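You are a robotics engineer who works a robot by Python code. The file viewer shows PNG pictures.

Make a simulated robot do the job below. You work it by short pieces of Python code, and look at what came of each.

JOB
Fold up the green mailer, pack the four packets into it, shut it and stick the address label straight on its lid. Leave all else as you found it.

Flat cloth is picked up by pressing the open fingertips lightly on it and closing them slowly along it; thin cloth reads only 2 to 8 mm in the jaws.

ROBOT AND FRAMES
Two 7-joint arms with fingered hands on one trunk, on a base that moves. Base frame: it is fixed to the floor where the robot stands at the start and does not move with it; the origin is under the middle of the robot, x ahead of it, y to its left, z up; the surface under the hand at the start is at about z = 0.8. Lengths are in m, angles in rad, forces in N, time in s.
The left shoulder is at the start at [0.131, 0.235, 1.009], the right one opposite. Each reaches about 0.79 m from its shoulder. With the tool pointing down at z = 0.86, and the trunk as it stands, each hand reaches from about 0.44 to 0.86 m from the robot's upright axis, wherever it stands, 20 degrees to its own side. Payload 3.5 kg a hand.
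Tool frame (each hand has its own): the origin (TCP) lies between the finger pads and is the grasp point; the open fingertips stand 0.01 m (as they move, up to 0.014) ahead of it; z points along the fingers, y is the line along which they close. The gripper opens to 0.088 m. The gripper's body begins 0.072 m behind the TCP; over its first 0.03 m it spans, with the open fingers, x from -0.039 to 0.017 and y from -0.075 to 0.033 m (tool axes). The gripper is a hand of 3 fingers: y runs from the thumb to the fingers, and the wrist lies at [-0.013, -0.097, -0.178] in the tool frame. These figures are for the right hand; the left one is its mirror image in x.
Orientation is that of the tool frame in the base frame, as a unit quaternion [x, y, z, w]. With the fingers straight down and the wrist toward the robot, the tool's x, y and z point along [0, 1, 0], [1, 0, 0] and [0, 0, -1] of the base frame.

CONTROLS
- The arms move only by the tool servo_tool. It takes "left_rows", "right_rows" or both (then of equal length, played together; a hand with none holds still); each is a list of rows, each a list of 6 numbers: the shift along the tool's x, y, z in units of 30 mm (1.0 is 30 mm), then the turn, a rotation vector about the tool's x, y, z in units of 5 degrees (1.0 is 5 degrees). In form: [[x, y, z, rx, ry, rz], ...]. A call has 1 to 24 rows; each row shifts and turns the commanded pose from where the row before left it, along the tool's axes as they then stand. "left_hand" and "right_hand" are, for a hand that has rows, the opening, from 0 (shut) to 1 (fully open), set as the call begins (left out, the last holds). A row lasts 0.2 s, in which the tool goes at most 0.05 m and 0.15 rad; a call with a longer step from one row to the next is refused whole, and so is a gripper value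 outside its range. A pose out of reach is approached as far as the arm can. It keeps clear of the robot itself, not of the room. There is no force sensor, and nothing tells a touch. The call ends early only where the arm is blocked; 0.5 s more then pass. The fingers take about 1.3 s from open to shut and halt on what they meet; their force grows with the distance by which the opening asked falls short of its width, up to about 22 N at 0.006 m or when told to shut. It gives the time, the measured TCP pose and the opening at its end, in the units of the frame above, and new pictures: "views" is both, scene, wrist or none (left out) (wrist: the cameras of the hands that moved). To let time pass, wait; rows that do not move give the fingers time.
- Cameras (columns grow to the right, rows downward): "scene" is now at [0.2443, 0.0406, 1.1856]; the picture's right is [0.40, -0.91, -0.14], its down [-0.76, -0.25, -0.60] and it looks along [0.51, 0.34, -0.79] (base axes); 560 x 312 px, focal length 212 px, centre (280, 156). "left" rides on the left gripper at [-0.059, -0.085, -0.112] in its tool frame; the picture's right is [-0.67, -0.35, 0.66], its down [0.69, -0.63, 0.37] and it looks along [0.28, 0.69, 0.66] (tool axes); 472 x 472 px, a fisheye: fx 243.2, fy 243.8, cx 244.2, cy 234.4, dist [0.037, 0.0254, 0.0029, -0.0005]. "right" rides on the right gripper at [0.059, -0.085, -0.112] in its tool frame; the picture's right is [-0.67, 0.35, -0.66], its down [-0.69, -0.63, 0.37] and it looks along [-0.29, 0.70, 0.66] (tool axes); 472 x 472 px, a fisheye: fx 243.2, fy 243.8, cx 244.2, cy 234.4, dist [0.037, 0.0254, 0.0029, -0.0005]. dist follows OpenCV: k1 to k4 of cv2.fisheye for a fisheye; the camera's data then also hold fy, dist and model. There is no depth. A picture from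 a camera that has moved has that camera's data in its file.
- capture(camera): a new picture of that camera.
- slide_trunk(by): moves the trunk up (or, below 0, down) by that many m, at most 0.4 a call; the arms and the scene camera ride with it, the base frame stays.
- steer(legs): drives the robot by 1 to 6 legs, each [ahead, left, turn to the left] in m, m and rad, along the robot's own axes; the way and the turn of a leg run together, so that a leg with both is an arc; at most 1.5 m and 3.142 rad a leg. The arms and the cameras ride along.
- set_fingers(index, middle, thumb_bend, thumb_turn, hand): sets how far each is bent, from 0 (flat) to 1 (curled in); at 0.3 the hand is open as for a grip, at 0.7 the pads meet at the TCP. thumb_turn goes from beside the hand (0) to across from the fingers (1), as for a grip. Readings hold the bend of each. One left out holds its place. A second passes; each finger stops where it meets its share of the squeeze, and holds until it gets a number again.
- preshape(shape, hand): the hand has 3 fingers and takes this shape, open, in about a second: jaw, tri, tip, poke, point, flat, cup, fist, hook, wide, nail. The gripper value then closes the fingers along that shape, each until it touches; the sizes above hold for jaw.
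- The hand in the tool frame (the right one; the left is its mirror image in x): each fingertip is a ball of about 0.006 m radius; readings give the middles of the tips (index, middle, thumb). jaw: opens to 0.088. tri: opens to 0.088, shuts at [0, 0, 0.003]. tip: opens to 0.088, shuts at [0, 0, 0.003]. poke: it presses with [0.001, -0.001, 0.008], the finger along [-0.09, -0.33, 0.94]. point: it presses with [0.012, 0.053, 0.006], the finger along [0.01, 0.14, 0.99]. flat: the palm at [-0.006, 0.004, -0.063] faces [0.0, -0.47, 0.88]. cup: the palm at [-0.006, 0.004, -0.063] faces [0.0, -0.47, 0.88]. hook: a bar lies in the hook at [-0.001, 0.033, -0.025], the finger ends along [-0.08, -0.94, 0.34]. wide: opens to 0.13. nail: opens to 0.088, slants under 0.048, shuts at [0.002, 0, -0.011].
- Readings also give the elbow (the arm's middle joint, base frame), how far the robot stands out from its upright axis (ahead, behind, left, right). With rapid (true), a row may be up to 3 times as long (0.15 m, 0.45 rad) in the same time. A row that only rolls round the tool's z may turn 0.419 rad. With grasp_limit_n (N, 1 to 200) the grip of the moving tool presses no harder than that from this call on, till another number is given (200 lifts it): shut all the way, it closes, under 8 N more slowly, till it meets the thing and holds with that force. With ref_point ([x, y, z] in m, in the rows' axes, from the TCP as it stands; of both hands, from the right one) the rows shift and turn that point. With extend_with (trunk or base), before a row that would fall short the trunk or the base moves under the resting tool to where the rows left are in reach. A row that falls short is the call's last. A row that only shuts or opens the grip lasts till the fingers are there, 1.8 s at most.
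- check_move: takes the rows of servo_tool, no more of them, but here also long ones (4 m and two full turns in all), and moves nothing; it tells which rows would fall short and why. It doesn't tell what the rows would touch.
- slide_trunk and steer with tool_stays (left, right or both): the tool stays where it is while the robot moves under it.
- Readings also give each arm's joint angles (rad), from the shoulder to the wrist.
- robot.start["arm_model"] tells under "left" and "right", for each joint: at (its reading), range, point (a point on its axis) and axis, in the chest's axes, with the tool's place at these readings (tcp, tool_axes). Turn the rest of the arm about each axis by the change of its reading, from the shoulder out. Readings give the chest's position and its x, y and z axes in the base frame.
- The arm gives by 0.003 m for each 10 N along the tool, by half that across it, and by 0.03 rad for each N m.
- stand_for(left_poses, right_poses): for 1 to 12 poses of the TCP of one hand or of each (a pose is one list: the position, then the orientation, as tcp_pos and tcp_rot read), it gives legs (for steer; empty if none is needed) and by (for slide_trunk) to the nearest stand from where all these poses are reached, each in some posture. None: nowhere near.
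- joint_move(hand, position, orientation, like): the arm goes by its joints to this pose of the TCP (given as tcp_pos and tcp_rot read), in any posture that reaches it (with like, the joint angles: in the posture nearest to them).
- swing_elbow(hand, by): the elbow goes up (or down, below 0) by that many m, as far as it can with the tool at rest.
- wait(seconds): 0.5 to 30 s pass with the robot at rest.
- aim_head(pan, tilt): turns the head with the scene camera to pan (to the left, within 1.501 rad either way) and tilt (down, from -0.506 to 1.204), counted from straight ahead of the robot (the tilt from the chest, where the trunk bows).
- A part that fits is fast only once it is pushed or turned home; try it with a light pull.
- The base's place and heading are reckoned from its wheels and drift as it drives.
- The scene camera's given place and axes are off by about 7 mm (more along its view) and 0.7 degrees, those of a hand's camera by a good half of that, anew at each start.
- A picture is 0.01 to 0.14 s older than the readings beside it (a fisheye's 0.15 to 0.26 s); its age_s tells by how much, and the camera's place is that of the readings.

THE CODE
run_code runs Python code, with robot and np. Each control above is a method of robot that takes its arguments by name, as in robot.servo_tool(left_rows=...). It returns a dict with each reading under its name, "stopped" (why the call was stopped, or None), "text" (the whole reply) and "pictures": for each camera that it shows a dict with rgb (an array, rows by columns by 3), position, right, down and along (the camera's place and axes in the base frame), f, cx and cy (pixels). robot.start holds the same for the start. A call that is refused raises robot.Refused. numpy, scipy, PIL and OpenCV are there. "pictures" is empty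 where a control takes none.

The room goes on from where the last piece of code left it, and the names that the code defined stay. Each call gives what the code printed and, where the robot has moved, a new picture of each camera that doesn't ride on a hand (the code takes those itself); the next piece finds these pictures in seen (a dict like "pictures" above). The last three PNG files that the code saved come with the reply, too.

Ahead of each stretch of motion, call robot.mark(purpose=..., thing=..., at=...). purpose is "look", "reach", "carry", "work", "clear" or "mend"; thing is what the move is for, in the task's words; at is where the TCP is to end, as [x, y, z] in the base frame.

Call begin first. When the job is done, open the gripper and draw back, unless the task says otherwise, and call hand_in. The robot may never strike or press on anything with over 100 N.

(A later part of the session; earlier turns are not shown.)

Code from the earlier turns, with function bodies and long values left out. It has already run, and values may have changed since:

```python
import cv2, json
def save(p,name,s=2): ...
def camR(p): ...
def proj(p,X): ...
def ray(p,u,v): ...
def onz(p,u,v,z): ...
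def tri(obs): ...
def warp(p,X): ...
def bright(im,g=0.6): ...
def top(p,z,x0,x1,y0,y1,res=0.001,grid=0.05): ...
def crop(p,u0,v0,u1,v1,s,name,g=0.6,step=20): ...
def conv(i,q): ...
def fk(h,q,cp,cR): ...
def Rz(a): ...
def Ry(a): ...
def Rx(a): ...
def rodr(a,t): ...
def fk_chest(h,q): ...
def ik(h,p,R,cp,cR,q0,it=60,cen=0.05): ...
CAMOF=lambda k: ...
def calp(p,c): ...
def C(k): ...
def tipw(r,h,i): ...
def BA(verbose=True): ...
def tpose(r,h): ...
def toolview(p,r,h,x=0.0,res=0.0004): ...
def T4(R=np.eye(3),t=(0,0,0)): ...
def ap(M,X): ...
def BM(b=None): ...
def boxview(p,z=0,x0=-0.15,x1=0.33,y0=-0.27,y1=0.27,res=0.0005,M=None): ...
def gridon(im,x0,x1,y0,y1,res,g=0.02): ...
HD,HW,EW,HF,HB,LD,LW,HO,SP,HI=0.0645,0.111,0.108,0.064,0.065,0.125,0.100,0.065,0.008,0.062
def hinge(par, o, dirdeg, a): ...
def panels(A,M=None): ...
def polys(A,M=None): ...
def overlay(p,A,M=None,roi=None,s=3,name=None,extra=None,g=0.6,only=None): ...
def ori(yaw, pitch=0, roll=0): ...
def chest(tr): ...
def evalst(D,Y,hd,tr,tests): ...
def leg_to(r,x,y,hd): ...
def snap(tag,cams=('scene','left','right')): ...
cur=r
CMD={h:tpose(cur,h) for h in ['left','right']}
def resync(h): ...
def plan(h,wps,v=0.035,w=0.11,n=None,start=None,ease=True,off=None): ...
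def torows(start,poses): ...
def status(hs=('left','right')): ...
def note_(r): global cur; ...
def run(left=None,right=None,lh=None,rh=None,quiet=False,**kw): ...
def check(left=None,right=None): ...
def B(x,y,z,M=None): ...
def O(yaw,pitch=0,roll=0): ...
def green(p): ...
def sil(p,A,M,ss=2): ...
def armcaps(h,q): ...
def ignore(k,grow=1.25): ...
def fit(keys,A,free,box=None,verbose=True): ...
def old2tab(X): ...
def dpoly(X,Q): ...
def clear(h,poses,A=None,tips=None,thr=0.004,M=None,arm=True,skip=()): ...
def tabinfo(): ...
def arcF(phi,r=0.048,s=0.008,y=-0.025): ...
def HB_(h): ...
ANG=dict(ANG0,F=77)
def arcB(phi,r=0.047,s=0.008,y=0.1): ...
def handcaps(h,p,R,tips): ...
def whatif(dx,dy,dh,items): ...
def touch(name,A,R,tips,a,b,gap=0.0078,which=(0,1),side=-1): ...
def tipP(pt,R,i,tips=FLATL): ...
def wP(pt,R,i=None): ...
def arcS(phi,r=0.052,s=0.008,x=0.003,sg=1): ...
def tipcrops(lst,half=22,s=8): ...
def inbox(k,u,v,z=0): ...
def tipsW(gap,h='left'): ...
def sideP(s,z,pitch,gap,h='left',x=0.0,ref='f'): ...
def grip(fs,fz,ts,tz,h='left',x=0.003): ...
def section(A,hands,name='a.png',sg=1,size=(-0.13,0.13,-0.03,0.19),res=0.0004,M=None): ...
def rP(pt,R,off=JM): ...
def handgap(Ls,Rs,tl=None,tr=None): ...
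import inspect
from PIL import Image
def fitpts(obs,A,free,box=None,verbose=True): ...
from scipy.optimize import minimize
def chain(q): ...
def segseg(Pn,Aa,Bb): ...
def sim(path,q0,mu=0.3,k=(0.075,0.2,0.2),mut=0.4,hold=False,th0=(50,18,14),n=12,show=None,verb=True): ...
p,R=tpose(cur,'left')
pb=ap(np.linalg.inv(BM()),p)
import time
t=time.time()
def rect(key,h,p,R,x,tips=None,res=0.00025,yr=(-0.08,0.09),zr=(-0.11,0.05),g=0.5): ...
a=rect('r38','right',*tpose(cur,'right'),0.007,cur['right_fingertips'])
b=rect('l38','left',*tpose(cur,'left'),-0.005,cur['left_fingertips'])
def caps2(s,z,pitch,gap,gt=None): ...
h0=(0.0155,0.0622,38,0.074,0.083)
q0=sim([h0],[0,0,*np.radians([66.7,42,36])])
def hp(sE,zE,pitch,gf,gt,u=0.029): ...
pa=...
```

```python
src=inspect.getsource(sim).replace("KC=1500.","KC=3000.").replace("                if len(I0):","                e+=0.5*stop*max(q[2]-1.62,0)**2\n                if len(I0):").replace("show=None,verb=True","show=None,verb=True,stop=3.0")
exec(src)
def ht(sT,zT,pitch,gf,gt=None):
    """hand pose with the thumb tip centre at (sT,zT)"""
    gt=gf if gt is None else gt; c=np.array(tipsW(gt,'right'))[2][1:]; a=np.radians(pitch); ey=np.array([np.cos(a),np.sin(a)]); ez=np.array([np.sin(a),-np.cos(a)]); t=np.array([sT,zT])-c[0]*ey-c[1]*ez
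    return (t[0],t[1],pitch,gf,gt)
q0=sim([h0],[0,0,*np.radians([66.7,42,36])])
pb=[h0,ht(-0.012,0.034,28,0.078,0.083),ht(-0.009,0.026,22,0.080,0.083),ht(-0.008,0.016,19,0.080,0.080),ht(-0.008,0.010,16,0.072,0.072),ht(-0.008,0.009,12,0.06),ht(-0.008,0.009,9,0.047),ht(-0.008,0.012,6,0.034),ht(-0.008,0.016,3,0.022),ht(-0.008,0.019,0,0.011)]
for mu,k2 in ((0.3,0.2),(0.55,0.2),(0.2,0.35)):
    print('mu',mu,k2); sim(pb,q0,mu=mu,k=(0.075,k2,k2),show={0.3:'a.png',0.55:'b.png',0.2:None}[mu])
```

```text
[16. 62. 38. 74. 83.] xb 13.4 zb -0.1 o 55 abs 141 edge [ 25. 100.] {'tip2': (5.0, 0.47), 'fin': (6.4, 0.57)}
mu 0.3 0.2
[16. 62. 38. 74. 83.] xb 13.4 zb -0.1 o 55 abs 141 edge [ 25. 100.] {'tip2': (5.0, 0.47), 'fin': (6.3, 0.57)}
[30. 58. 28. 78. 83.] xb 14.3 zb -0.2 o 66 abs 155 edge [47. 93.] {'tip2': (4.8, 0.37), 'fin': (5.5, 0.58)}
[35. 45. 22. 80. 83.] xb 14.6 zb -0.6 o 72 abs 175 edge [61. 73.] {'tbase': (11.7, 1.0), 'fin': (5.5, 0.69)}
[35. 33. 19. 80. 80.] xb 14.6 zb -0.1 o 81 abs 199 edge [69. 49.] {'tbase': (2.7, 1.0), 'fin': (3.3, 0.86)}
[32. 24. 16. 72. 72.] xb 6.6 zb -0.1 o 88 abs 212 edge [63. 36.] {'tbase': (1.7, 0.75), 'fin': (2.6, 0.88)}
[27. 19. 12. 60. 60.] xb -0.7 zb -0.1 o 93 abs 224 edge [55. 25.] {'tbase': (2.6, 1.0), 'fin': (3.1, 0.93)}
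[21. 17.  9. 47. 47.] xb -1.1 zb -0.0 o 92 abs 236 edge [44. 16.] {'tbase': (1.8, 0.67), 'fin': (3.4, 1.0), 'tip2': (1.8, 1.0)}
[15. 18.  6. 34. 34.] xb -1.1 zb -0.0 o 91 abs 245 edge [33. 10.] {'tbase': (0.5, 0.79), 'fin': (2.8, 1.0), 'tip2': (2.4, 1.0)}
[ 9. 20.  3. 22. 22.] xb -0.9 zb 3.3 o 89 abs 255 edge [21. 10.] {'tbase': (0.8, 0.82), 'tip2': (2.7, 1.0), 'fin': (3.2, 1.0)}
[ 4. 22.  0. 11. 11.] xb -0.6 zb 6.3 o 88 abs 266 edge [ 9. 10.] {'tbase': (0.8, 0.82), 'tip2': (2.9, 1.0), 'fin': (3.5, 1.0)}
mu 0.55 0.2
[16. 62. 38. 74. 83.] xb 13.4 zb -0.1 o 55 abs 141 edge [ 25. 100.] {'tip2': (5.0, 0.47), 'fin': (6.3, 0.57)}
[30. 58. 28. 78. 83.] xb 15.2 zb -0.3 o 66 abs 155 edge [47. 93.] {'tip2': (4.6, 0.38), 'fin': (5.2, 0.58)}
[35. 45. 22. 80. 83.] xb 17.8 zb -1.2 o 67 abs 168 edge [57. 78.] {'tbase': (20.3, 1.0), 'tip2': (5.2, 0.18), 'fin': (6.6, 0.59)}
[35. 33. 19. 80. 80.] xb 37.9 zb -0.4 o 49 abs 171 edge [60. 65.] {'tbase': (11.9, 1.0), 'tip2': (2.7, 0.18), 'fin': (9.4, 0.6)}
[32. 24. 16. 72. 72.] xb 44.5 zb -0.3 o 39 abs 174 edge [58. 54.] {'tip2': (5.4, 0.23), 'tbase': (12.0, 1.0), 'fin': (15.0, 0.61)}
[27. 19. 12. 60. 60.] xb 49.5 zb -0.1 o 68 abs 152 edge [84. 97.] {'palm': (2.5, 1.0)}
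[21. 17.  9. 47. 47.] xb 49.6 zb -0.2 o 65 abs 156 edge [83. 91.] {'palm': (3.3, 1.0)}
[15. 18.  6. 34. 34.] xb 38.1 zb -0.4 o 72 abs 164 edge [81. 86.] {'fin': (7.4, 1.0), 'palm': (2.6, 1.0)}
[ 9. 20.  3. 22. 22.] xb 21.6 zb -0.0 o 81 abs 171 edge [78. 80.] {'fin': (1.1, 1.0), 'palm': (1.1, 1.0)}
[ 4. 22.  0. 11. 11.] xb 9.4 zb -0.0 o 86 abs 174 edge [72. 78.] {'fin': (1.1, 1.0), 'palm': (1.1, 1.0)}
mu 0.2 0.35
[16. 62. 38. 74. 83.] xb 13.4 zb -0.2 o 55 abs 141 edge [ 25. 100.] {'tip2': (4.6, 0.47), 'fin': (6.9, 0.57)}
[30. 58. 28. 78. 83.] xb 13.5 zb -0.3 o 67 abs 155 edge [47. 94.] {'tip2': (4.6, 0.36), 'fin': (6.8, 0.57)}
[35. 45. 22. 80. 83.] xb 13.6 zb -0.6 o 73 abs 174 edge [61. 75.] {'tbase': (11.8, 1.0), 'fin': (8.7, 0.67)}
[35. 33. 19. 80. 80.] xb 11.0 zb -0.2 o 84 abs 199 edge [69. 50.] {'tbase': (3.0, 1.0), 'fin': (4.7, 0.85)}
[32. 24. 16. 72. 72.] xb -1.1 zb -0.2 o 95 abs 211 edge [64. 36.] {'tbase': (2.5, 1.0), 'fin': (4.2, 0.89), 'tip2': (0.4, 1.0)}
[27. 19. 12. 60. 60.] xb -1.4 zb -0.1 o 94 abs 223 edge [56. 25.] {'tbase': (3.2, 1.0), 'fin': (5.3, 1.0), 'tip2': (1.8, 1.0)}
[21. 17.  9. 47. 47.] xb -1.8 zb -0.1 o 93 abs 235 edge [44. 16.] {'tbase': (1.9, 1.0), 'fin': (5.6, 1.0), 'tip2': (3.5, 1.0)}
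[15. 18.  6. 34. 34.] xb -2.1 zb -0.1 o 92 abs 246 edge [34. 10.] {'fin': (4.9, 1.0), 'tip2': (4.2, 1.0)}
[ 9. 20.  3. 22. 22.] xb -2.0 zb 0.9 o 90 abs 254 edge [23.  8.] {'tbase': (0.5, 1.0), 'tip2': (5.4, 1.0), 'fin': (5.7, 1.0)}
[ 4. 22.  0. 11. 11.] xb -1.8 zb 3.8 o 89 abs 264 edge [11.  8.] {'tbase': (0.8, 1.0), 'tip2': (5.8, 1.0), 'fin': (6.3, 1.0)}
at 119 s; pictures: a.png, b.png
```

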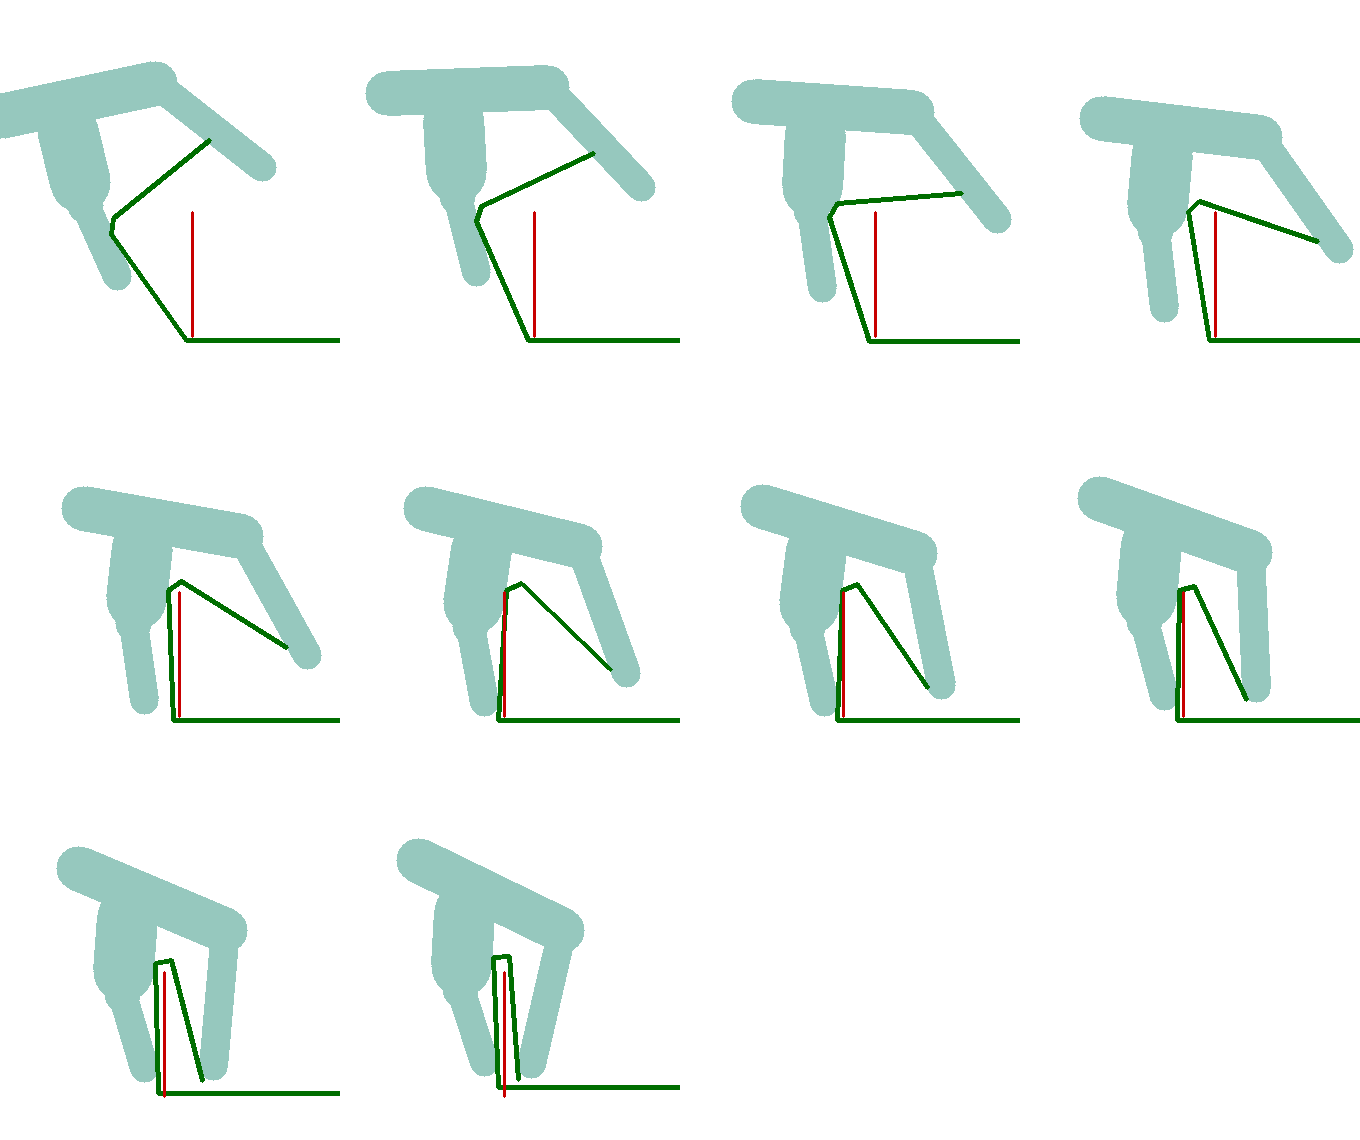

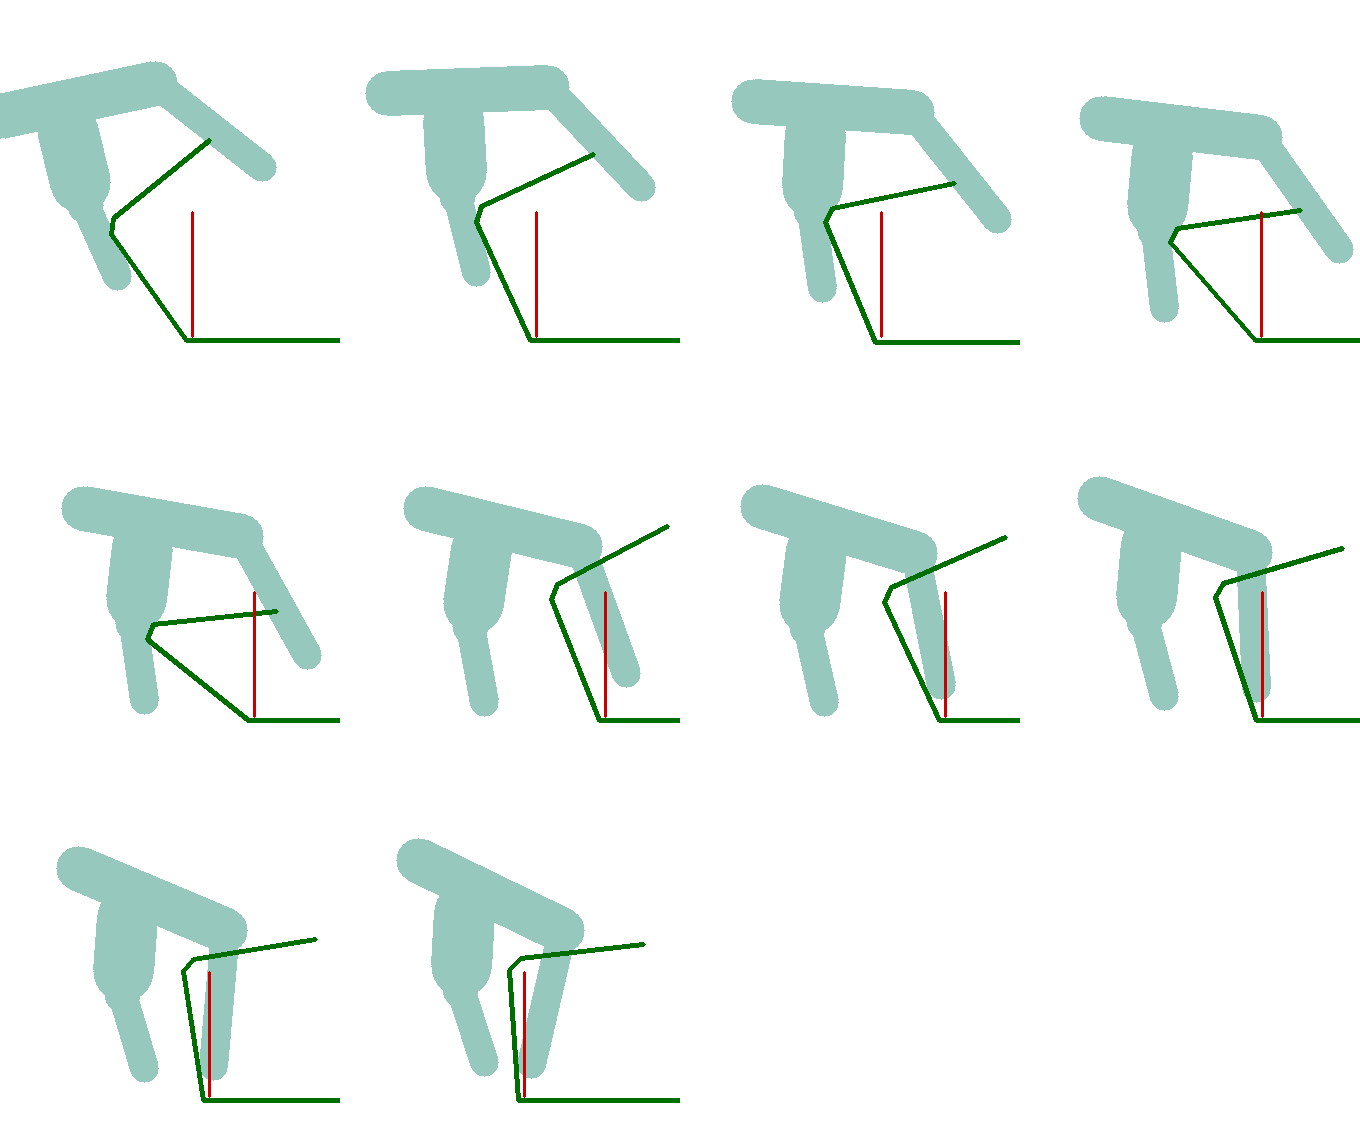

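```python
qh=np.array([0,0,*np.radians([66.7,42,36])])
p1=[h0,ht(-0.016,0.024,46,0.080,0.083),ht(-0.0135,0.023,52,0.082,0.083),ht(-0.0135,0.029,50,0.082,0.083),ht(-0.0145,0.034,44,0.082,0.083)]
for mu in (0.3,0.55):
    print('mu',mu); q1=sim(p1,qh,mu=mu,hold=True,show='a.png' if mu==0.3 else None)
    p2=[p1[-1],ht(-0.010,0.034,32,0.082,0.083),ht(-0.008,0.030,24,0.084,0.084),ht(-0.008,0.018,20,0.084),ht(-0.008,0.010,16,0.076),ht(-0.008,0.009,12,0.06),ht(-0.008,0.010,7,0.04),ht(-0.008,0.016,1,0.015)]
    sim(p2,q1,mu=mu,show='b.png' if mu==0.3 else 'c.png')
```

```text
mu 0.3
[16. 62. 38. 74. 83.] xb 0.0 zb -0.1 o 65 abs 146 edge [ 26. 101.] {'tip2': (12.5, 1.0), 'fin': (11.0, 0.57)}
[16. 59. 46. 80. 83.] xb 0.1 zb -0.1 o 66 abs 153 edge [30. 95.] {'tbase': (1.6, 1.0), 'fin': (6.2, 0.72), 'tip2': (9.5, 1.0)}
[15. 62. 52. 82. 83.] xb 0.1 zb -0.1 o 75 abs 162 edge [46. 90.] {'fin': (1.6, 1.0), 'tip2': (1.4, 1.0)}
[16. 67. 50. 82. 83.] xb 0.1 zb -0.0 o 79 abs 159 edge [50. 93.] {'fin': (0.8, 1.0)}
[19. 68. 44. 82. 83.] xb 0.1 zb -0.0 o 84 abs 161 edge [56. 92.] {'fin': (0.6, 1.0)}
[19. 68. 44. 82. 83.] xb 0.1 zb -0.1 o 88 abs 159 edge [60. 93.] {'fin': (0.8, 1.0)}
[30. 61. 32. 82. 83.] xb 0.5 zb -0.1 o 95 abs 174 edge [73. 76.] {'fin': (1.5, 1.0)}
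[36. 51. 24. 84. 84.] xb 0.3 zb -0.1 o 89 abs 177 edge [66. 74.] {'fin': (1.9, 0.8), 'tip2': (0.9, 1.0)}
[37. 36. 20. 84. 84.] xb 0.1 zb -0.2 o 94 abs 194 edge [71. 54.] {'tbase': (3.6, 1.0), 'fin': (3.2, 0.84)}
[34. 24. 16. 76. 76.] xb 0.2 zb -0.1 o 95 abs 210 edge [67. 38.] {'tbase': (2.5, 1.0), 'fin': (2.2, 0.87)}
[27. 19. 12. 60. 60.] xb -0.7 zb -0.1 o 93 abs 224 edge [55. 25.] {'tbase': (2.6, 1.0), 'fin': (3.1, 0.93)}
[18. 17.  7. 40. 40.] xb -1.2 zb -0.0 o 92 abs 242 edge [38. 12.] {'tbase': (0.6, 0.71), 'fin': (2.8, 1.0), 'tip2': (2.1, 1.0)}
[ 6. 19.  1. 15. 15.] xb -0.8 zb 4.1 o 88 abs 262 edge [14.  9.] {'tbase': (0.8, 0.79), 'tip2': (2.9, 1.0), 'fin': (3.4, 1.0)}
mu 0.55
[16. 62. 38. 74. 83.] xb 0.0 zb -0.1 o 65 abs 146 edge [ 26. 101.] {'tip2': (12.5, 1.0), 'fin': (11.0, 0.57)}
[16. 59. 46. 80. 83.] xb 0.1 zb -0.7 o 65 abs 143 edge [ 23. 103.] {'tbase': (22.5, 1.0), 'fin': (18.4, 0.57), 'tip2': (11.6, 1.0)}
[15. 62. 52. 82. 83.] xb 0.3 zb -0.6 o 63 abs 138 edge [ 18. 107.] {'tbase': (19.8, 1.0), 'fin': (20.6, 0.57), 'tip2': (18.3, 1.0)}
[16. 67. 50. 82. 83.] xb 0.3 zb 0.5 o 66 abs 138 edge [ 21. 109.] {'tbase': (0.9, 1.0), 'tip2': (22.1, 1.0), 'fin': (12.9, 0.58)}
[19. 68. 44. 82. 83.] xb 0.4 zb 0.3 o 70 abs 141 edge [ 28. 109.] {'tip2': (15.9, 1.0), 'fin': (9.4, 0.59)}
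[19. 68. 44. 82. 83.] xb 10.2 zb 4.3 o 60 abs 141 edge [ 27. 108.] {'tip2': (6.1, 1.0), 'fin': (6.3, 0.59)}
[30. 61. 32. 82. 83.] xb 9.3 zb -0.0 o 71 abs 154 edge [47. 96.] {'tip2': (4.1, 1.0), 'fin': (4.6, 0.61)}
[36. 51. 24. 84. 84.] xb 9.8 zb -0.2 o 76 abs 167 edge [58. 83.] {'tip2': (2.0, 0.18), 'tbase': (1.0, 1.0), 'fin': (3.8, 0.62)}
[37. 36. 20. 84. 84.] xb 10.0 zb -1.2 o 83 abs 188 edge [69. 60.] {'tbase': (23.1, 1.0), 'fin': (7.4, 0.76)}
[34. 24. 16. 76. 76.] xb 9.8 zb -0.1 o 86 abs 209 edge [66. 39.] {'tbase': (2.3, 0.76), 'fin': (3.1, 0.84)}
[27. 19. 12. 60. 60.] xb 4.3 zb -0.1 o 89 abs 223 edge [55. 27.] {'tbase': (3.7, 1.0), 'fin': (3.9, 0.91)}
[18. 17.  7. 40. 40.] xb -1.1 zb 0.6 o 91 abs 242 edge [37. 14.] {'tbase': (1.9, 0.69), 'fin': (3.4, 1.0), 'tip2': (1.9, 1.0)}
[ 6. 19.  1. 15. 15.] xb -0.8 zb 6.5 o 88 abs 263 edge [13. 11.] {'tbase': (0.9, 0.69), 'fin': (3.2, 1.0), 'tip2': (2.7, 1.0)}
at 119 s; pictures: a.png, b.png, c.png
```

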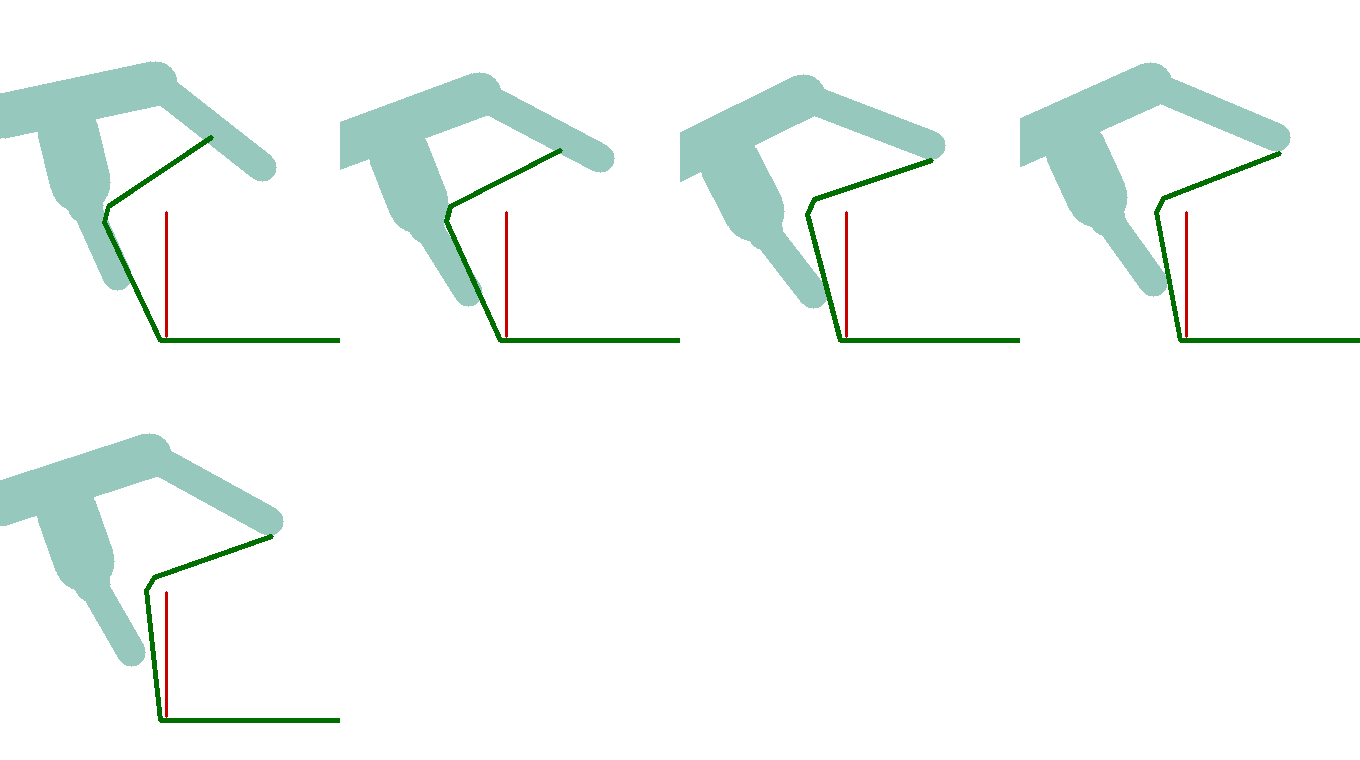

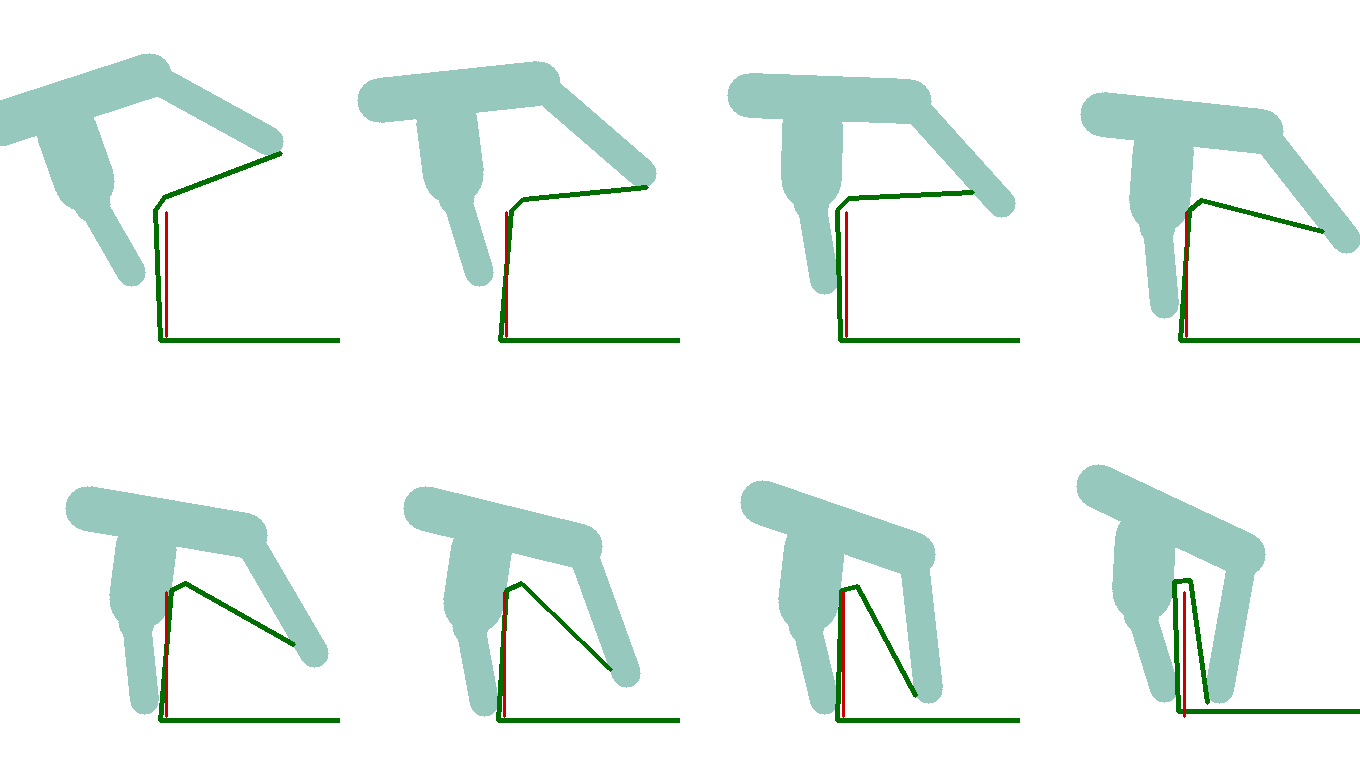

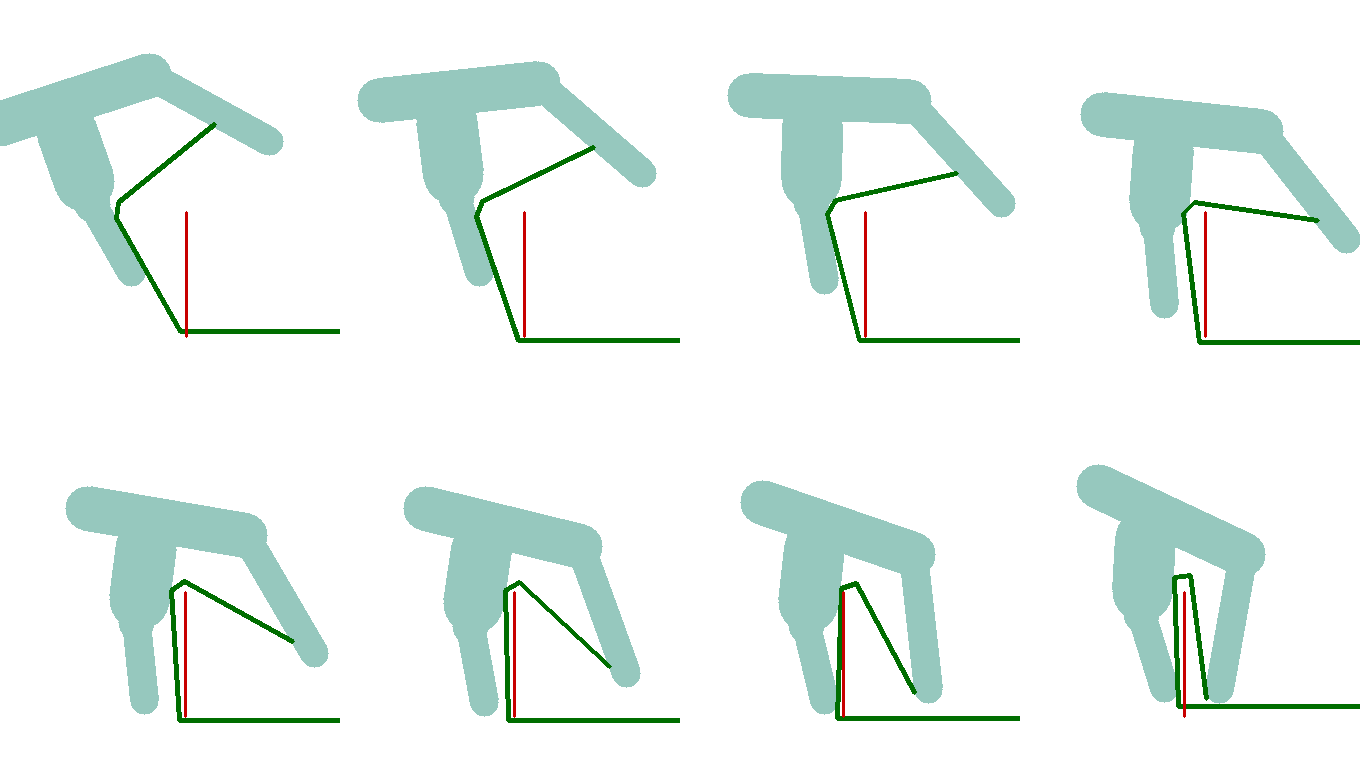

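```python
h0=(0.0155,0.0622,38,0.078,0.083)
pA=[h0,ht(-0.016,0.040,28,0.080,0.083)]
pB=[pA[-1],ht(-0.011,0.038,21,0.083),ht(-0.009,0.028,19,0.088),ht(-0.009,0.017,19,0.090),ht(-0.009,0.010,16,0.078),ht(-0.008,0.009,12,0.06),ht(-0.008,0.010,7,0.04),ht(-0.008,0.016,1,0.015)]
for mu,k2 in ((0.2,0.3),(0.35,0.2),(0.55,0.2),(0.75,0.2)):
    print('mu',mu); q1=sim(pA,qh,mu=mu,hold=True,k=(0.075,k2,k2))
    sim(pB,q1,mu=mu,k=(0.075,k2,k2),show={0.35:'a.png'}.get(mu))
```

```text
mu 0.2
[16. 62. 38. 78. 83.] xb 0.0 zb -0.1 o 65 abs 146 edge [ 26. 102.] {'tip2': (9.9, 1.0), 'fin': (10.0, 0.57)}
[26. 64. 28. 80. 83.] xb 0.0 zb -0.0 o 77 abs 152 edge [44. 99.] {'tip2': (6.2, 1.0), 'fin': (5.9, 0.59)}
[26. 64. 28. 80. 83.] xb 0.4 zb -0.2 o 77 abs 152 edge [44. 99.] {'tip2': (5.2, 1.0), 'fin': (6.1, 0.59)}
[33. 56. 21. 83. 83.] xb 0.5 zb -0.2 o 83 abs 163 edge [56. 90.] {'tip2': (4.3, 1.0), 'fin': (5.6, 0.59)}
[38. 45. 19. 88. 88.] xb 0.4 zb -0.3 o 89 abs 175 edge [67. 76.] {'tbase': (6.0, 1.0), 'fin': (6.5, 0.64)}
[40. 34. 19. 90. 90.] xb 0.3 zb -0.2 o 96 abs 192 edge [74. 57.] {'tbase': (4.5, 1.0), 'fin': (4.1, 0.79)}
[34. 24. 16. 78. 78.] xb 0.2 zb -0.1 o 95 abs 208 edge [67. 40.] {'tbase': (3.3, 1.0), 'fin': (4.1, 0.84)}
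[27. 19. 12. 60. 60.] xb -1.3 zb -0.1 o 94 abs 223 edge [56. 25.] {'tbase': (2.8, 1.0), 'fin': (4.4, 1.0), 'tip2': (1.4, 1.0)}
[18. 17.  7. 40. 40.] xb -1.8 zb -0.1 o 93 abs 242 edge [38. 12.] {'tbase': (0.2, 0.71), 'fin': (4.0, 1.0), 'tip2': (3.5, 1.0)}
[ 6. 19.  1. 15. 15.] xb -1.5 zb 2.5 o 89 abs 261 edge [15.  7.] {'tbase': (0.7, 0.84), 'tip2': (4.7, 1.0), 'fin': (5.1, 1.0)}
mu 0.35
[16. 62. 38. 78. 83.] xb 0.0 zb -0.1 o 65 abs 146 edge [ 26. 102.] {'tip2': (10.4, 1.0), 'fin': (9.4, 0.57)}
[26. 64. 28. 80. 83.] xb 0.0 zb 0.0 o 77 abs 153 edge [44. 99.] {'tip2': (6.4, 1.0), 'fin': (5.5, 0.58)}
[26. 64. 28. 80. 83.] xb 0.9 zb -0.1 o 76 abs 152 edge [44. 99.] {'tip2': (5.1, 1.0), 'fin': (5.4, 0.58)}
[33. 56. 21. 83. 83.] xb 1.6 zb -0.2 o 82 abs 163 edge [56. 89.] {'tip2': (3.6, 1.0), 'fin': (4.4, 0.59)}
[38. 45. 19. 88. 88.] xb 1.6 zb -0.4 o 88 abs 175 edge [66. 76.] {'tbase': (8.3, 1.0), 'fin': (6.1, 0.64)}
[40. 34. 19. 90. 90.] xb 1.6 zb -0.2 o 95 abs 192 edge [74. 57.] {'tbase': (4.5, 1.0), 'fin': (3.3, 0.79)}
[34. 24. 16. 78. 78.] xb 1.5 zb -0.1 o 93 abs 208 edge [67. 40.] {'tbase': (2.7, 1.0), 'fin': (3.1, 0.84)}
[27. 19. 12. 60. 60.] xb -0.6 zb -0.1 o 93 abs 224 edge [55. 25.] {'tbase': (2.8, 1.0), 'fin': (3.3, 0.93)}
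[18. 17.  7. 40. 40.] xb -1.2 zb 0.3 o 92 abs 242 edge [38. 12.] {'tbase': (0.9, 0.7), 'fin': (2.8, 1.0), 'tip2': (2.1, 1.0)}
[ 6. 19.  1. 15. 15.] xb -0.8 zb 6.0 o 88 abs 263 edge [13. 10.] {'tbase': (0.8, 0.71), 'tip2': (2.7, 1.0), 'fin': (3.3, 1.0)}
mu 0.55
[16. 62. 38. 78. 83.] xb 0.0 zb -0.1 o 65 abs 146 edge [ 26. 102.] {'tip2': (10.4, 1.0), 'fin': (9.4, 0.57)}
[26. 64. 28. 80. 83.] xb 0.0 zb 0.1 o 77 abs 153 edge [43. 99.] {'tip2': (6.5, 1.0), 'fin': (5.5, 0.58)}
[26. 64. 28. 80. 83.] xb 1.0 zb -0.0 o 76 abs 152 edge [43. 99.] {'tip2': (5.0, 1.0), 'fin': (5.5, 0.58)}
[33. 56. 21. 83. 83.] xb 1.8 zb -0.2 o 82 abs 163 edge [56. 89.] {'tip2': (3.6, 1.0), 'fin': (4.4, 0.59)}
[38. 45. 19. 88. 88.] xb 1.8 zb -0.9 o 87 abs 172 edge [65. 79.] {'tbase': (16.2, 1.0), 'fin': (8.8, 0.6)}
[40. 34. 19. 90. 90.] xb 1.8 zb -0.4 o 94 abs 191 edge [73. 58.] {'tbase': (8.1, 1.0), 'fin': (5.3, 0.76)}
[34. 24. 16. 78. 78.] xb 1.7 zb -0.2 o 93 abs 208 edge [67. 40.] {'tbase': (3.7, 1.0), 'fin': (3.8, 0.83)}
[27. 19. 12. 60. 60.] xb -0.4 zb -0.1 o 93 abs 223 edge [55. 26.] {'tbase': (3.6, 1.0), 'fin': (3.8, 0.92)}
[18. 17.  7. 40. 40.] xb -1.1 zb 0.5 o 91 abs 242 edge [37. 13.] {'tbase': (1.9, 0.69), 'fin': (3.4, 1.0), 'tip2': (1.9, 1.0)}
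[ 6. 19.  1. 15. 15.] xb -0.8 zb 6.5 o 88 abs 263 edge [13. 11.] {'tbase': (0.9, 0.69), 'fin': (3.2, 1.0), 'tip2': (2.7, 1.0)}
mu 0.75
[16. 62. 38. 78. 83.] xb 0.0 zb -0.0 o 65 abs 146 edge [ 26. 102.] {'tip2': (10.4, 1.0), 'fin': (9.4, 0.57)}
[26. 64. 28. 80. 83.] xb 0.0 zb 0.1 o 77 abs 153 edge [43. 99.] {'tip2': (6.6, 1.0), 'fin': (5.6, 0.58)}
[26. 64. 28. 80. 83.] xb 0.9 zb 0.2 o 76 abs 152 edge [43. 99.] {'tip2': (5.2, 1.0), 'fin': (5.7, 0.58)}
[33. 56. 21. 83. 83.] xb 2.0 zb -0.3 o 82 abs 163 edge [56. 89.] {'tip2': (3.4, 1.0), 'fin': (4.3, 0.59)}
[38. 45. 19. 88. 88.] xb 2.0 zb -1.1 o 87 abs 172 edge [65. 79.] {'tbase': (18.1, 1.0), 'fin': (8.0, 0.59)}
[40. 34. 19. 90. 90.] xb 2.0 zb -2.5 o 90 abs 179 edge [69. 69.] {'tbase': (42.1, 1.0), 'fin': (17.6, 0.6)}
[34. 24. 16. 78. 78.] xb 2.0 zb -0.3 o 92 abs 206 edge [65. 43.] {'tbase': (6.6, 1.0), 'fin': (5.1, 0.79)}
[27. 19. 12. 60. 60.] xb 1.7 zb -0.1 o 91 abs 222 edge [55. 28.] {'tbase': (5.2, 1.0), 'fin': (4.9, 0.9)}
[18. 17.  7. 40. 40.] xb -0.8 zb 0.6 o 91 abs 241 edge [37. 16.] {'tbase': (5.0, 1.0), 'fin': (6.0, 1.0), 'tip2': (1.5, 1.0)}
[ 6. 19.  1. 15. 15.] xb -0.8 zb 6.7 o 88 abs 263 edge [13. 11.] {'tbase': (1.0, 0.69), 'fin': (3.1, 1.0), 'tip2': (2.6, 1.0)}
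at 119 s; pictures: a.png
```

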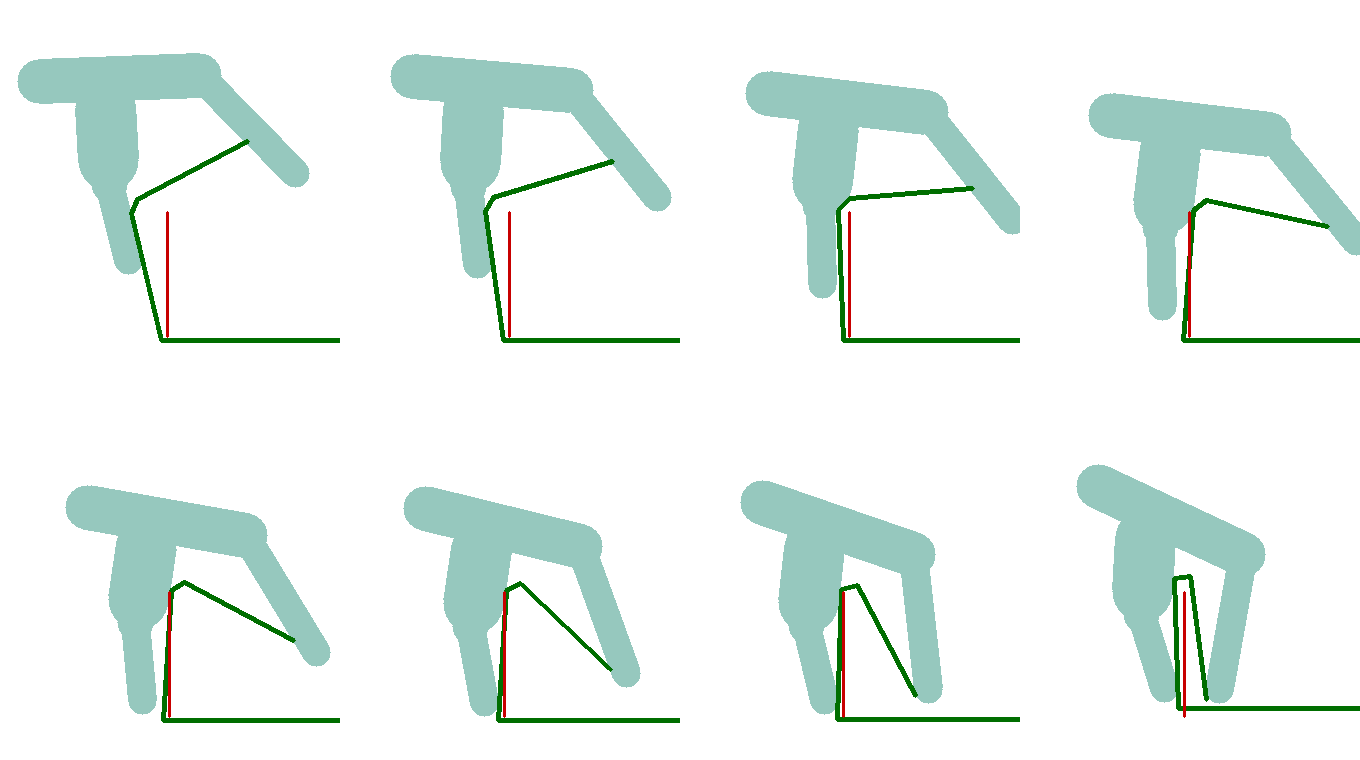

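```python
def LP(s,z,pitch,x=-0.002,h='left'):
    sg=1 if h=='left' else -1
    return (B(x,sg*(HW-s),z),O(-90*sg,pitch))
robot.mark(purpose='work',thing='front wall of the green mailer',at=[float(x) for x in CMD['right'][0]])
r=note_(robot.set_fingers(thumb_bend=0.70,hand='right')); print(r.get('stopped'))
L=plan('left',[LP(0.0255,0.0635,28)],v=0.008,w=0.06)
robot.mark(purpose='work',thing='left side wall of the green mailer',at=[float(x) for x in L[-1][0]])
r=run(left=L); status(['right'])
snap('39')
overlay(C('r39'),ANG,name='a.png',s=2); overlay(C('l39'),ANG,name='b.png',s=2);
```

```text
None
left tcp(box) [-5.5 86.7 64.5] err mm [-3.5  1.2  1. ] deg [ 0.  -0.1 -0.1] w 0.0896 bend [0.38, 0.3, 0.38, 0.97] 
   tips(box) [[-11.5, 48.5, 80.7], [3.6, 41.2, 83.9], [-6.5, 127.4, 42.1]]
right tcp(box) [-68.1 -45.5  28.6] err mm [ 0.9 -0.6  5.1] deg [ 0.1 -1.1  0.2] w 0.079 bend [0.31, 0.34, 0.38, 0.98] 
   tips(box) [[-27.3, -32.0, 6.7], [-27.1, -46.4, 6.4], [-110.3, -53.2, 45.6]]
at 122 s; pictures: scene, a.png, b.png
```

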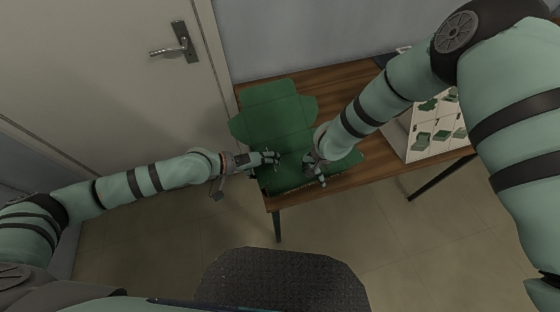

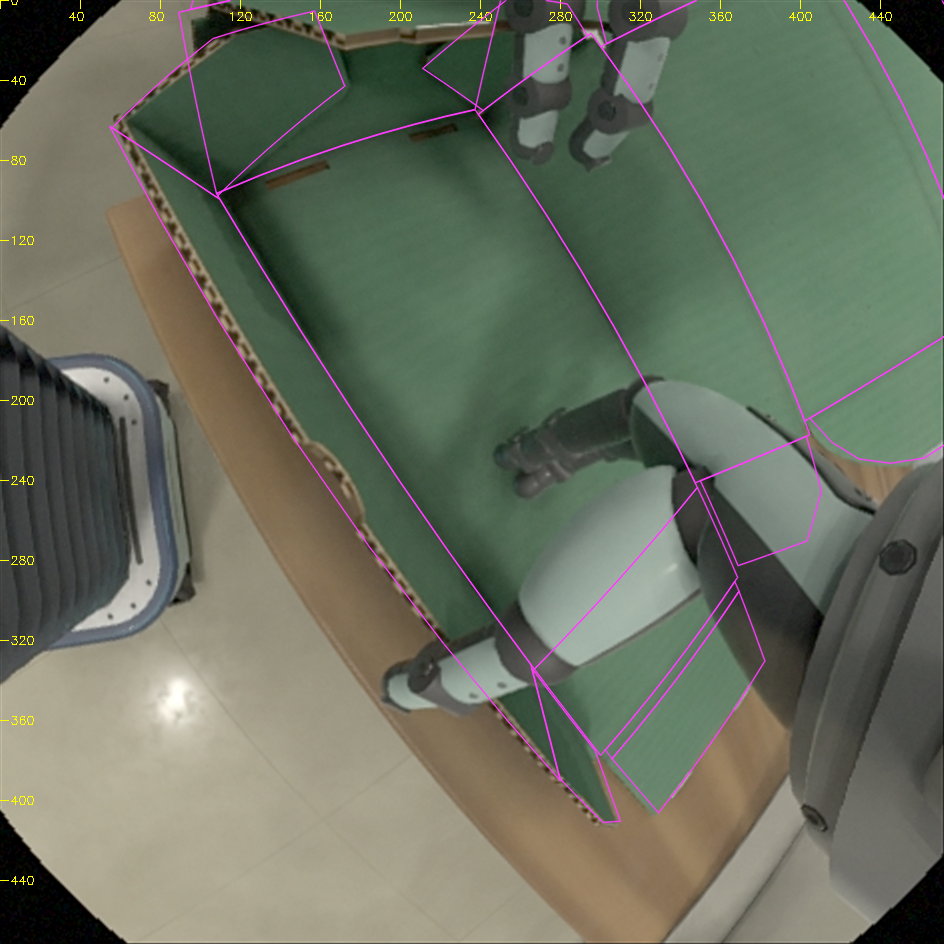

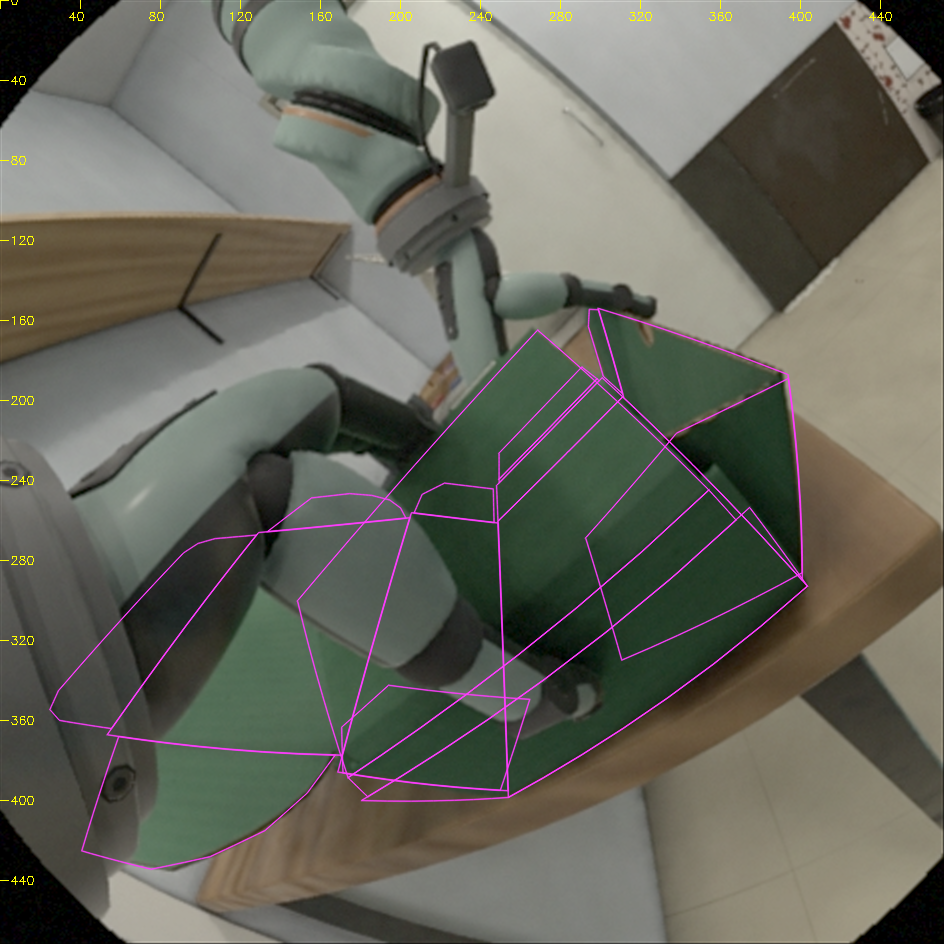

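```python
off=np.array(cur['right_fingertips'][:2]).mean(0); p,R=CMD['right']
Rr=plan('right',[(p+R@off+np.array([0,0,-0.001]),O(12,-14))],off=off,v=0.01,w=0.07)
check(right=Rr); handgap([CMD['left']],Rr)
robot.mark(purpose='work',thing='front wall of the green mailer',at=[float(x) for x in Rr[-1][0]])
r=run(right=Rr+[Rr[-1]]*2)
snap('40')
overlay(C('r40'),ANG,name='a.png',s=2); overlay(C('l40'),ANG,name='b.png',s=2);
```

```text
right every row is in reach
right fingertips at the last pose, as now bent (base frame): [[0.278, 0.406, 0.803], [0.283, 0.393, 0.804], [0.2, 0.359, 0.827]]
hand gap (np.float64(0.057), 0, 'tip1', 'palm')
right tcp(box) [-74.  -45.7  20.9] err mm [-1.5  0.   6.6] deg [-0.1 -1.8  0.2] w 0.0785 bend [0.31, 0.32, 0.38, 0.98] 
   tips(box) [[-29.8, -31.4, 8.0], [-26.1, -45.5, 7.1], [-117.3, -54.0, 28.5]]
at 123 s; pictures: scene, a.png, b.png
```

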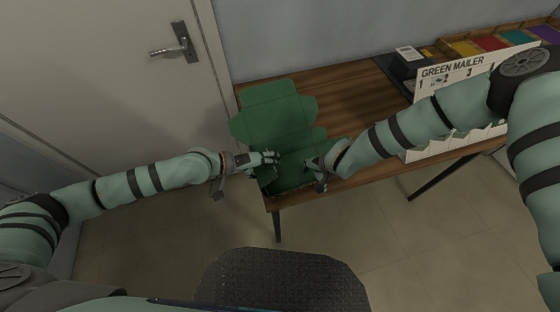

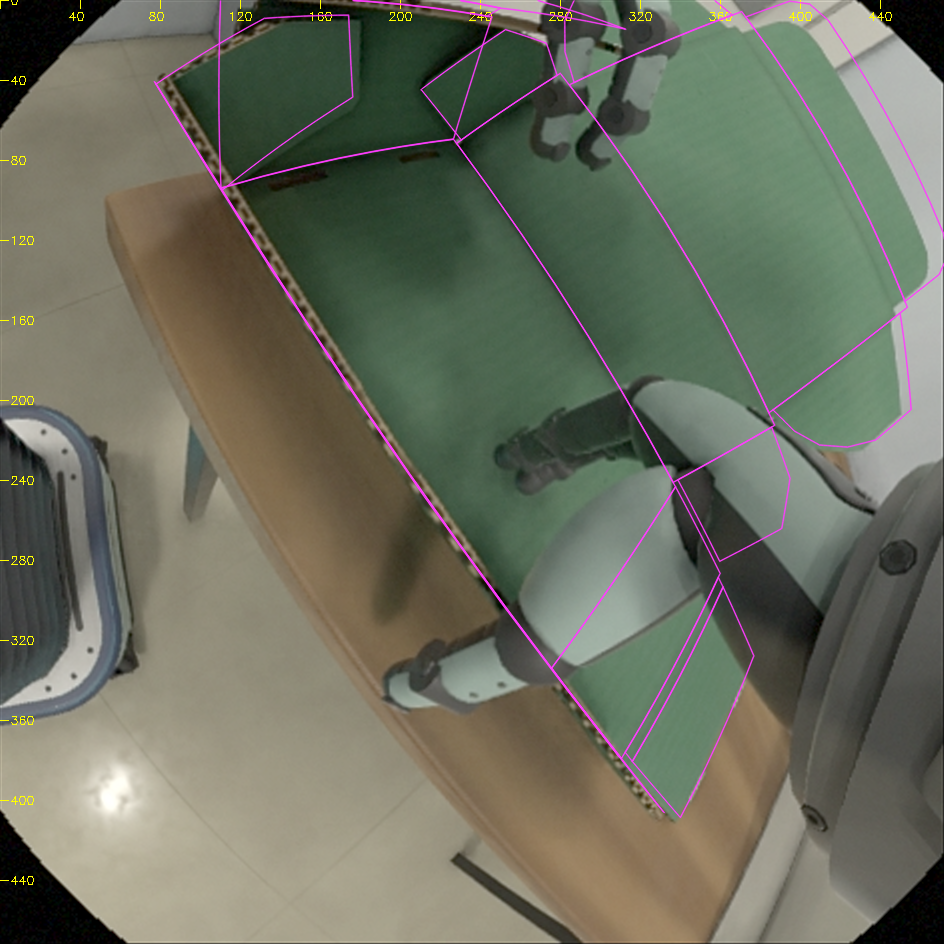

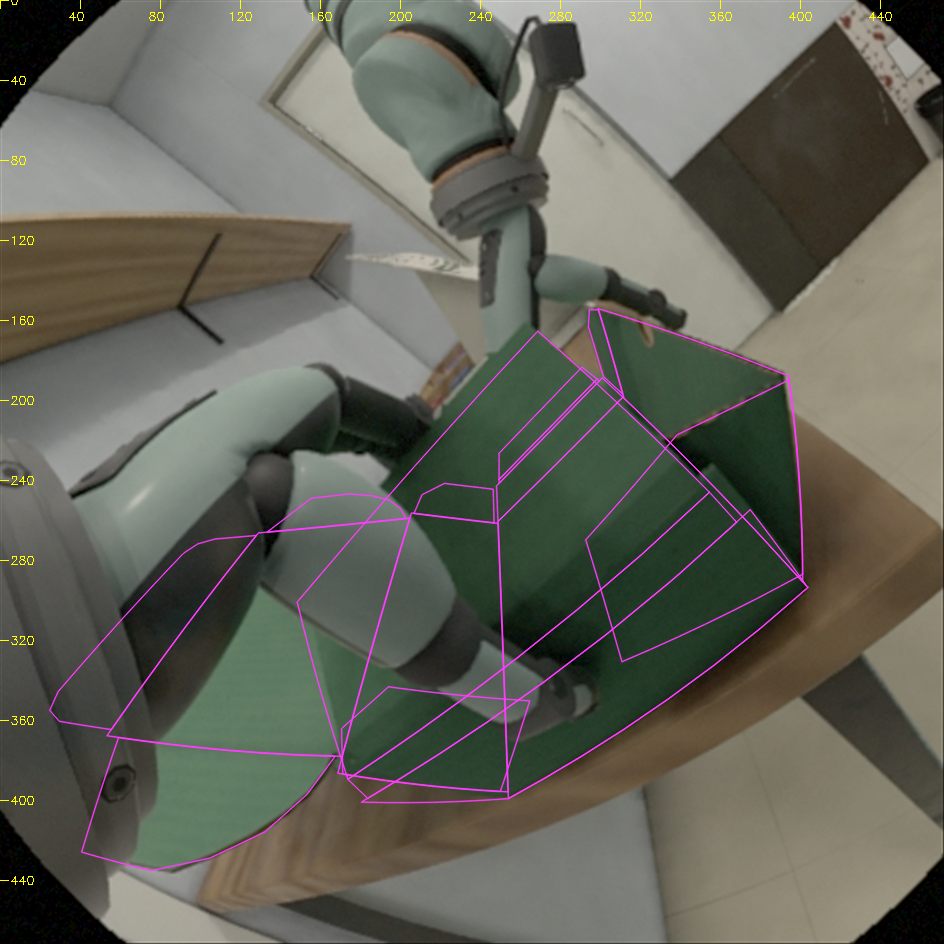

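```python
r=note_(robot.set_fingers(thumb_bend=0.76,hand='right')); print(r.get('stopped')); status()
snap('41')
overlay(C('r41'),ANG,name='a.png',s=2); overlay(C('l41'),ANG,name='b.png',s=2);
```

```text
None
left tcp(box) [-4.9 87.5 65.1] err mm [-2.9  2.   1.6] deg [ 0.  -0.1 -0.1] w 0.0908 bend [0.38, 0.3, 0.38, 0.98] 
   tips(box) [[-9.1, 49.5, 81.5], [4.2, 42.1, 84.5], [-5.0, 128.7, 42.6]]
right tcp(box) [-75.1 -47.   19.5] err mm [-2.5 -1.3  5.2] deg [ 0.1 -2.   0.1] w 0.0228 bend [0.31, 0.27, 0.85, 1.0] 
   tips(box) [[-30.8, -32.8, 6.8], [-22.1, -43.6, 5.9], [-64.4, -40.3, 21.9]]
at 125 s; pictures: scene, a.png, b.png
```

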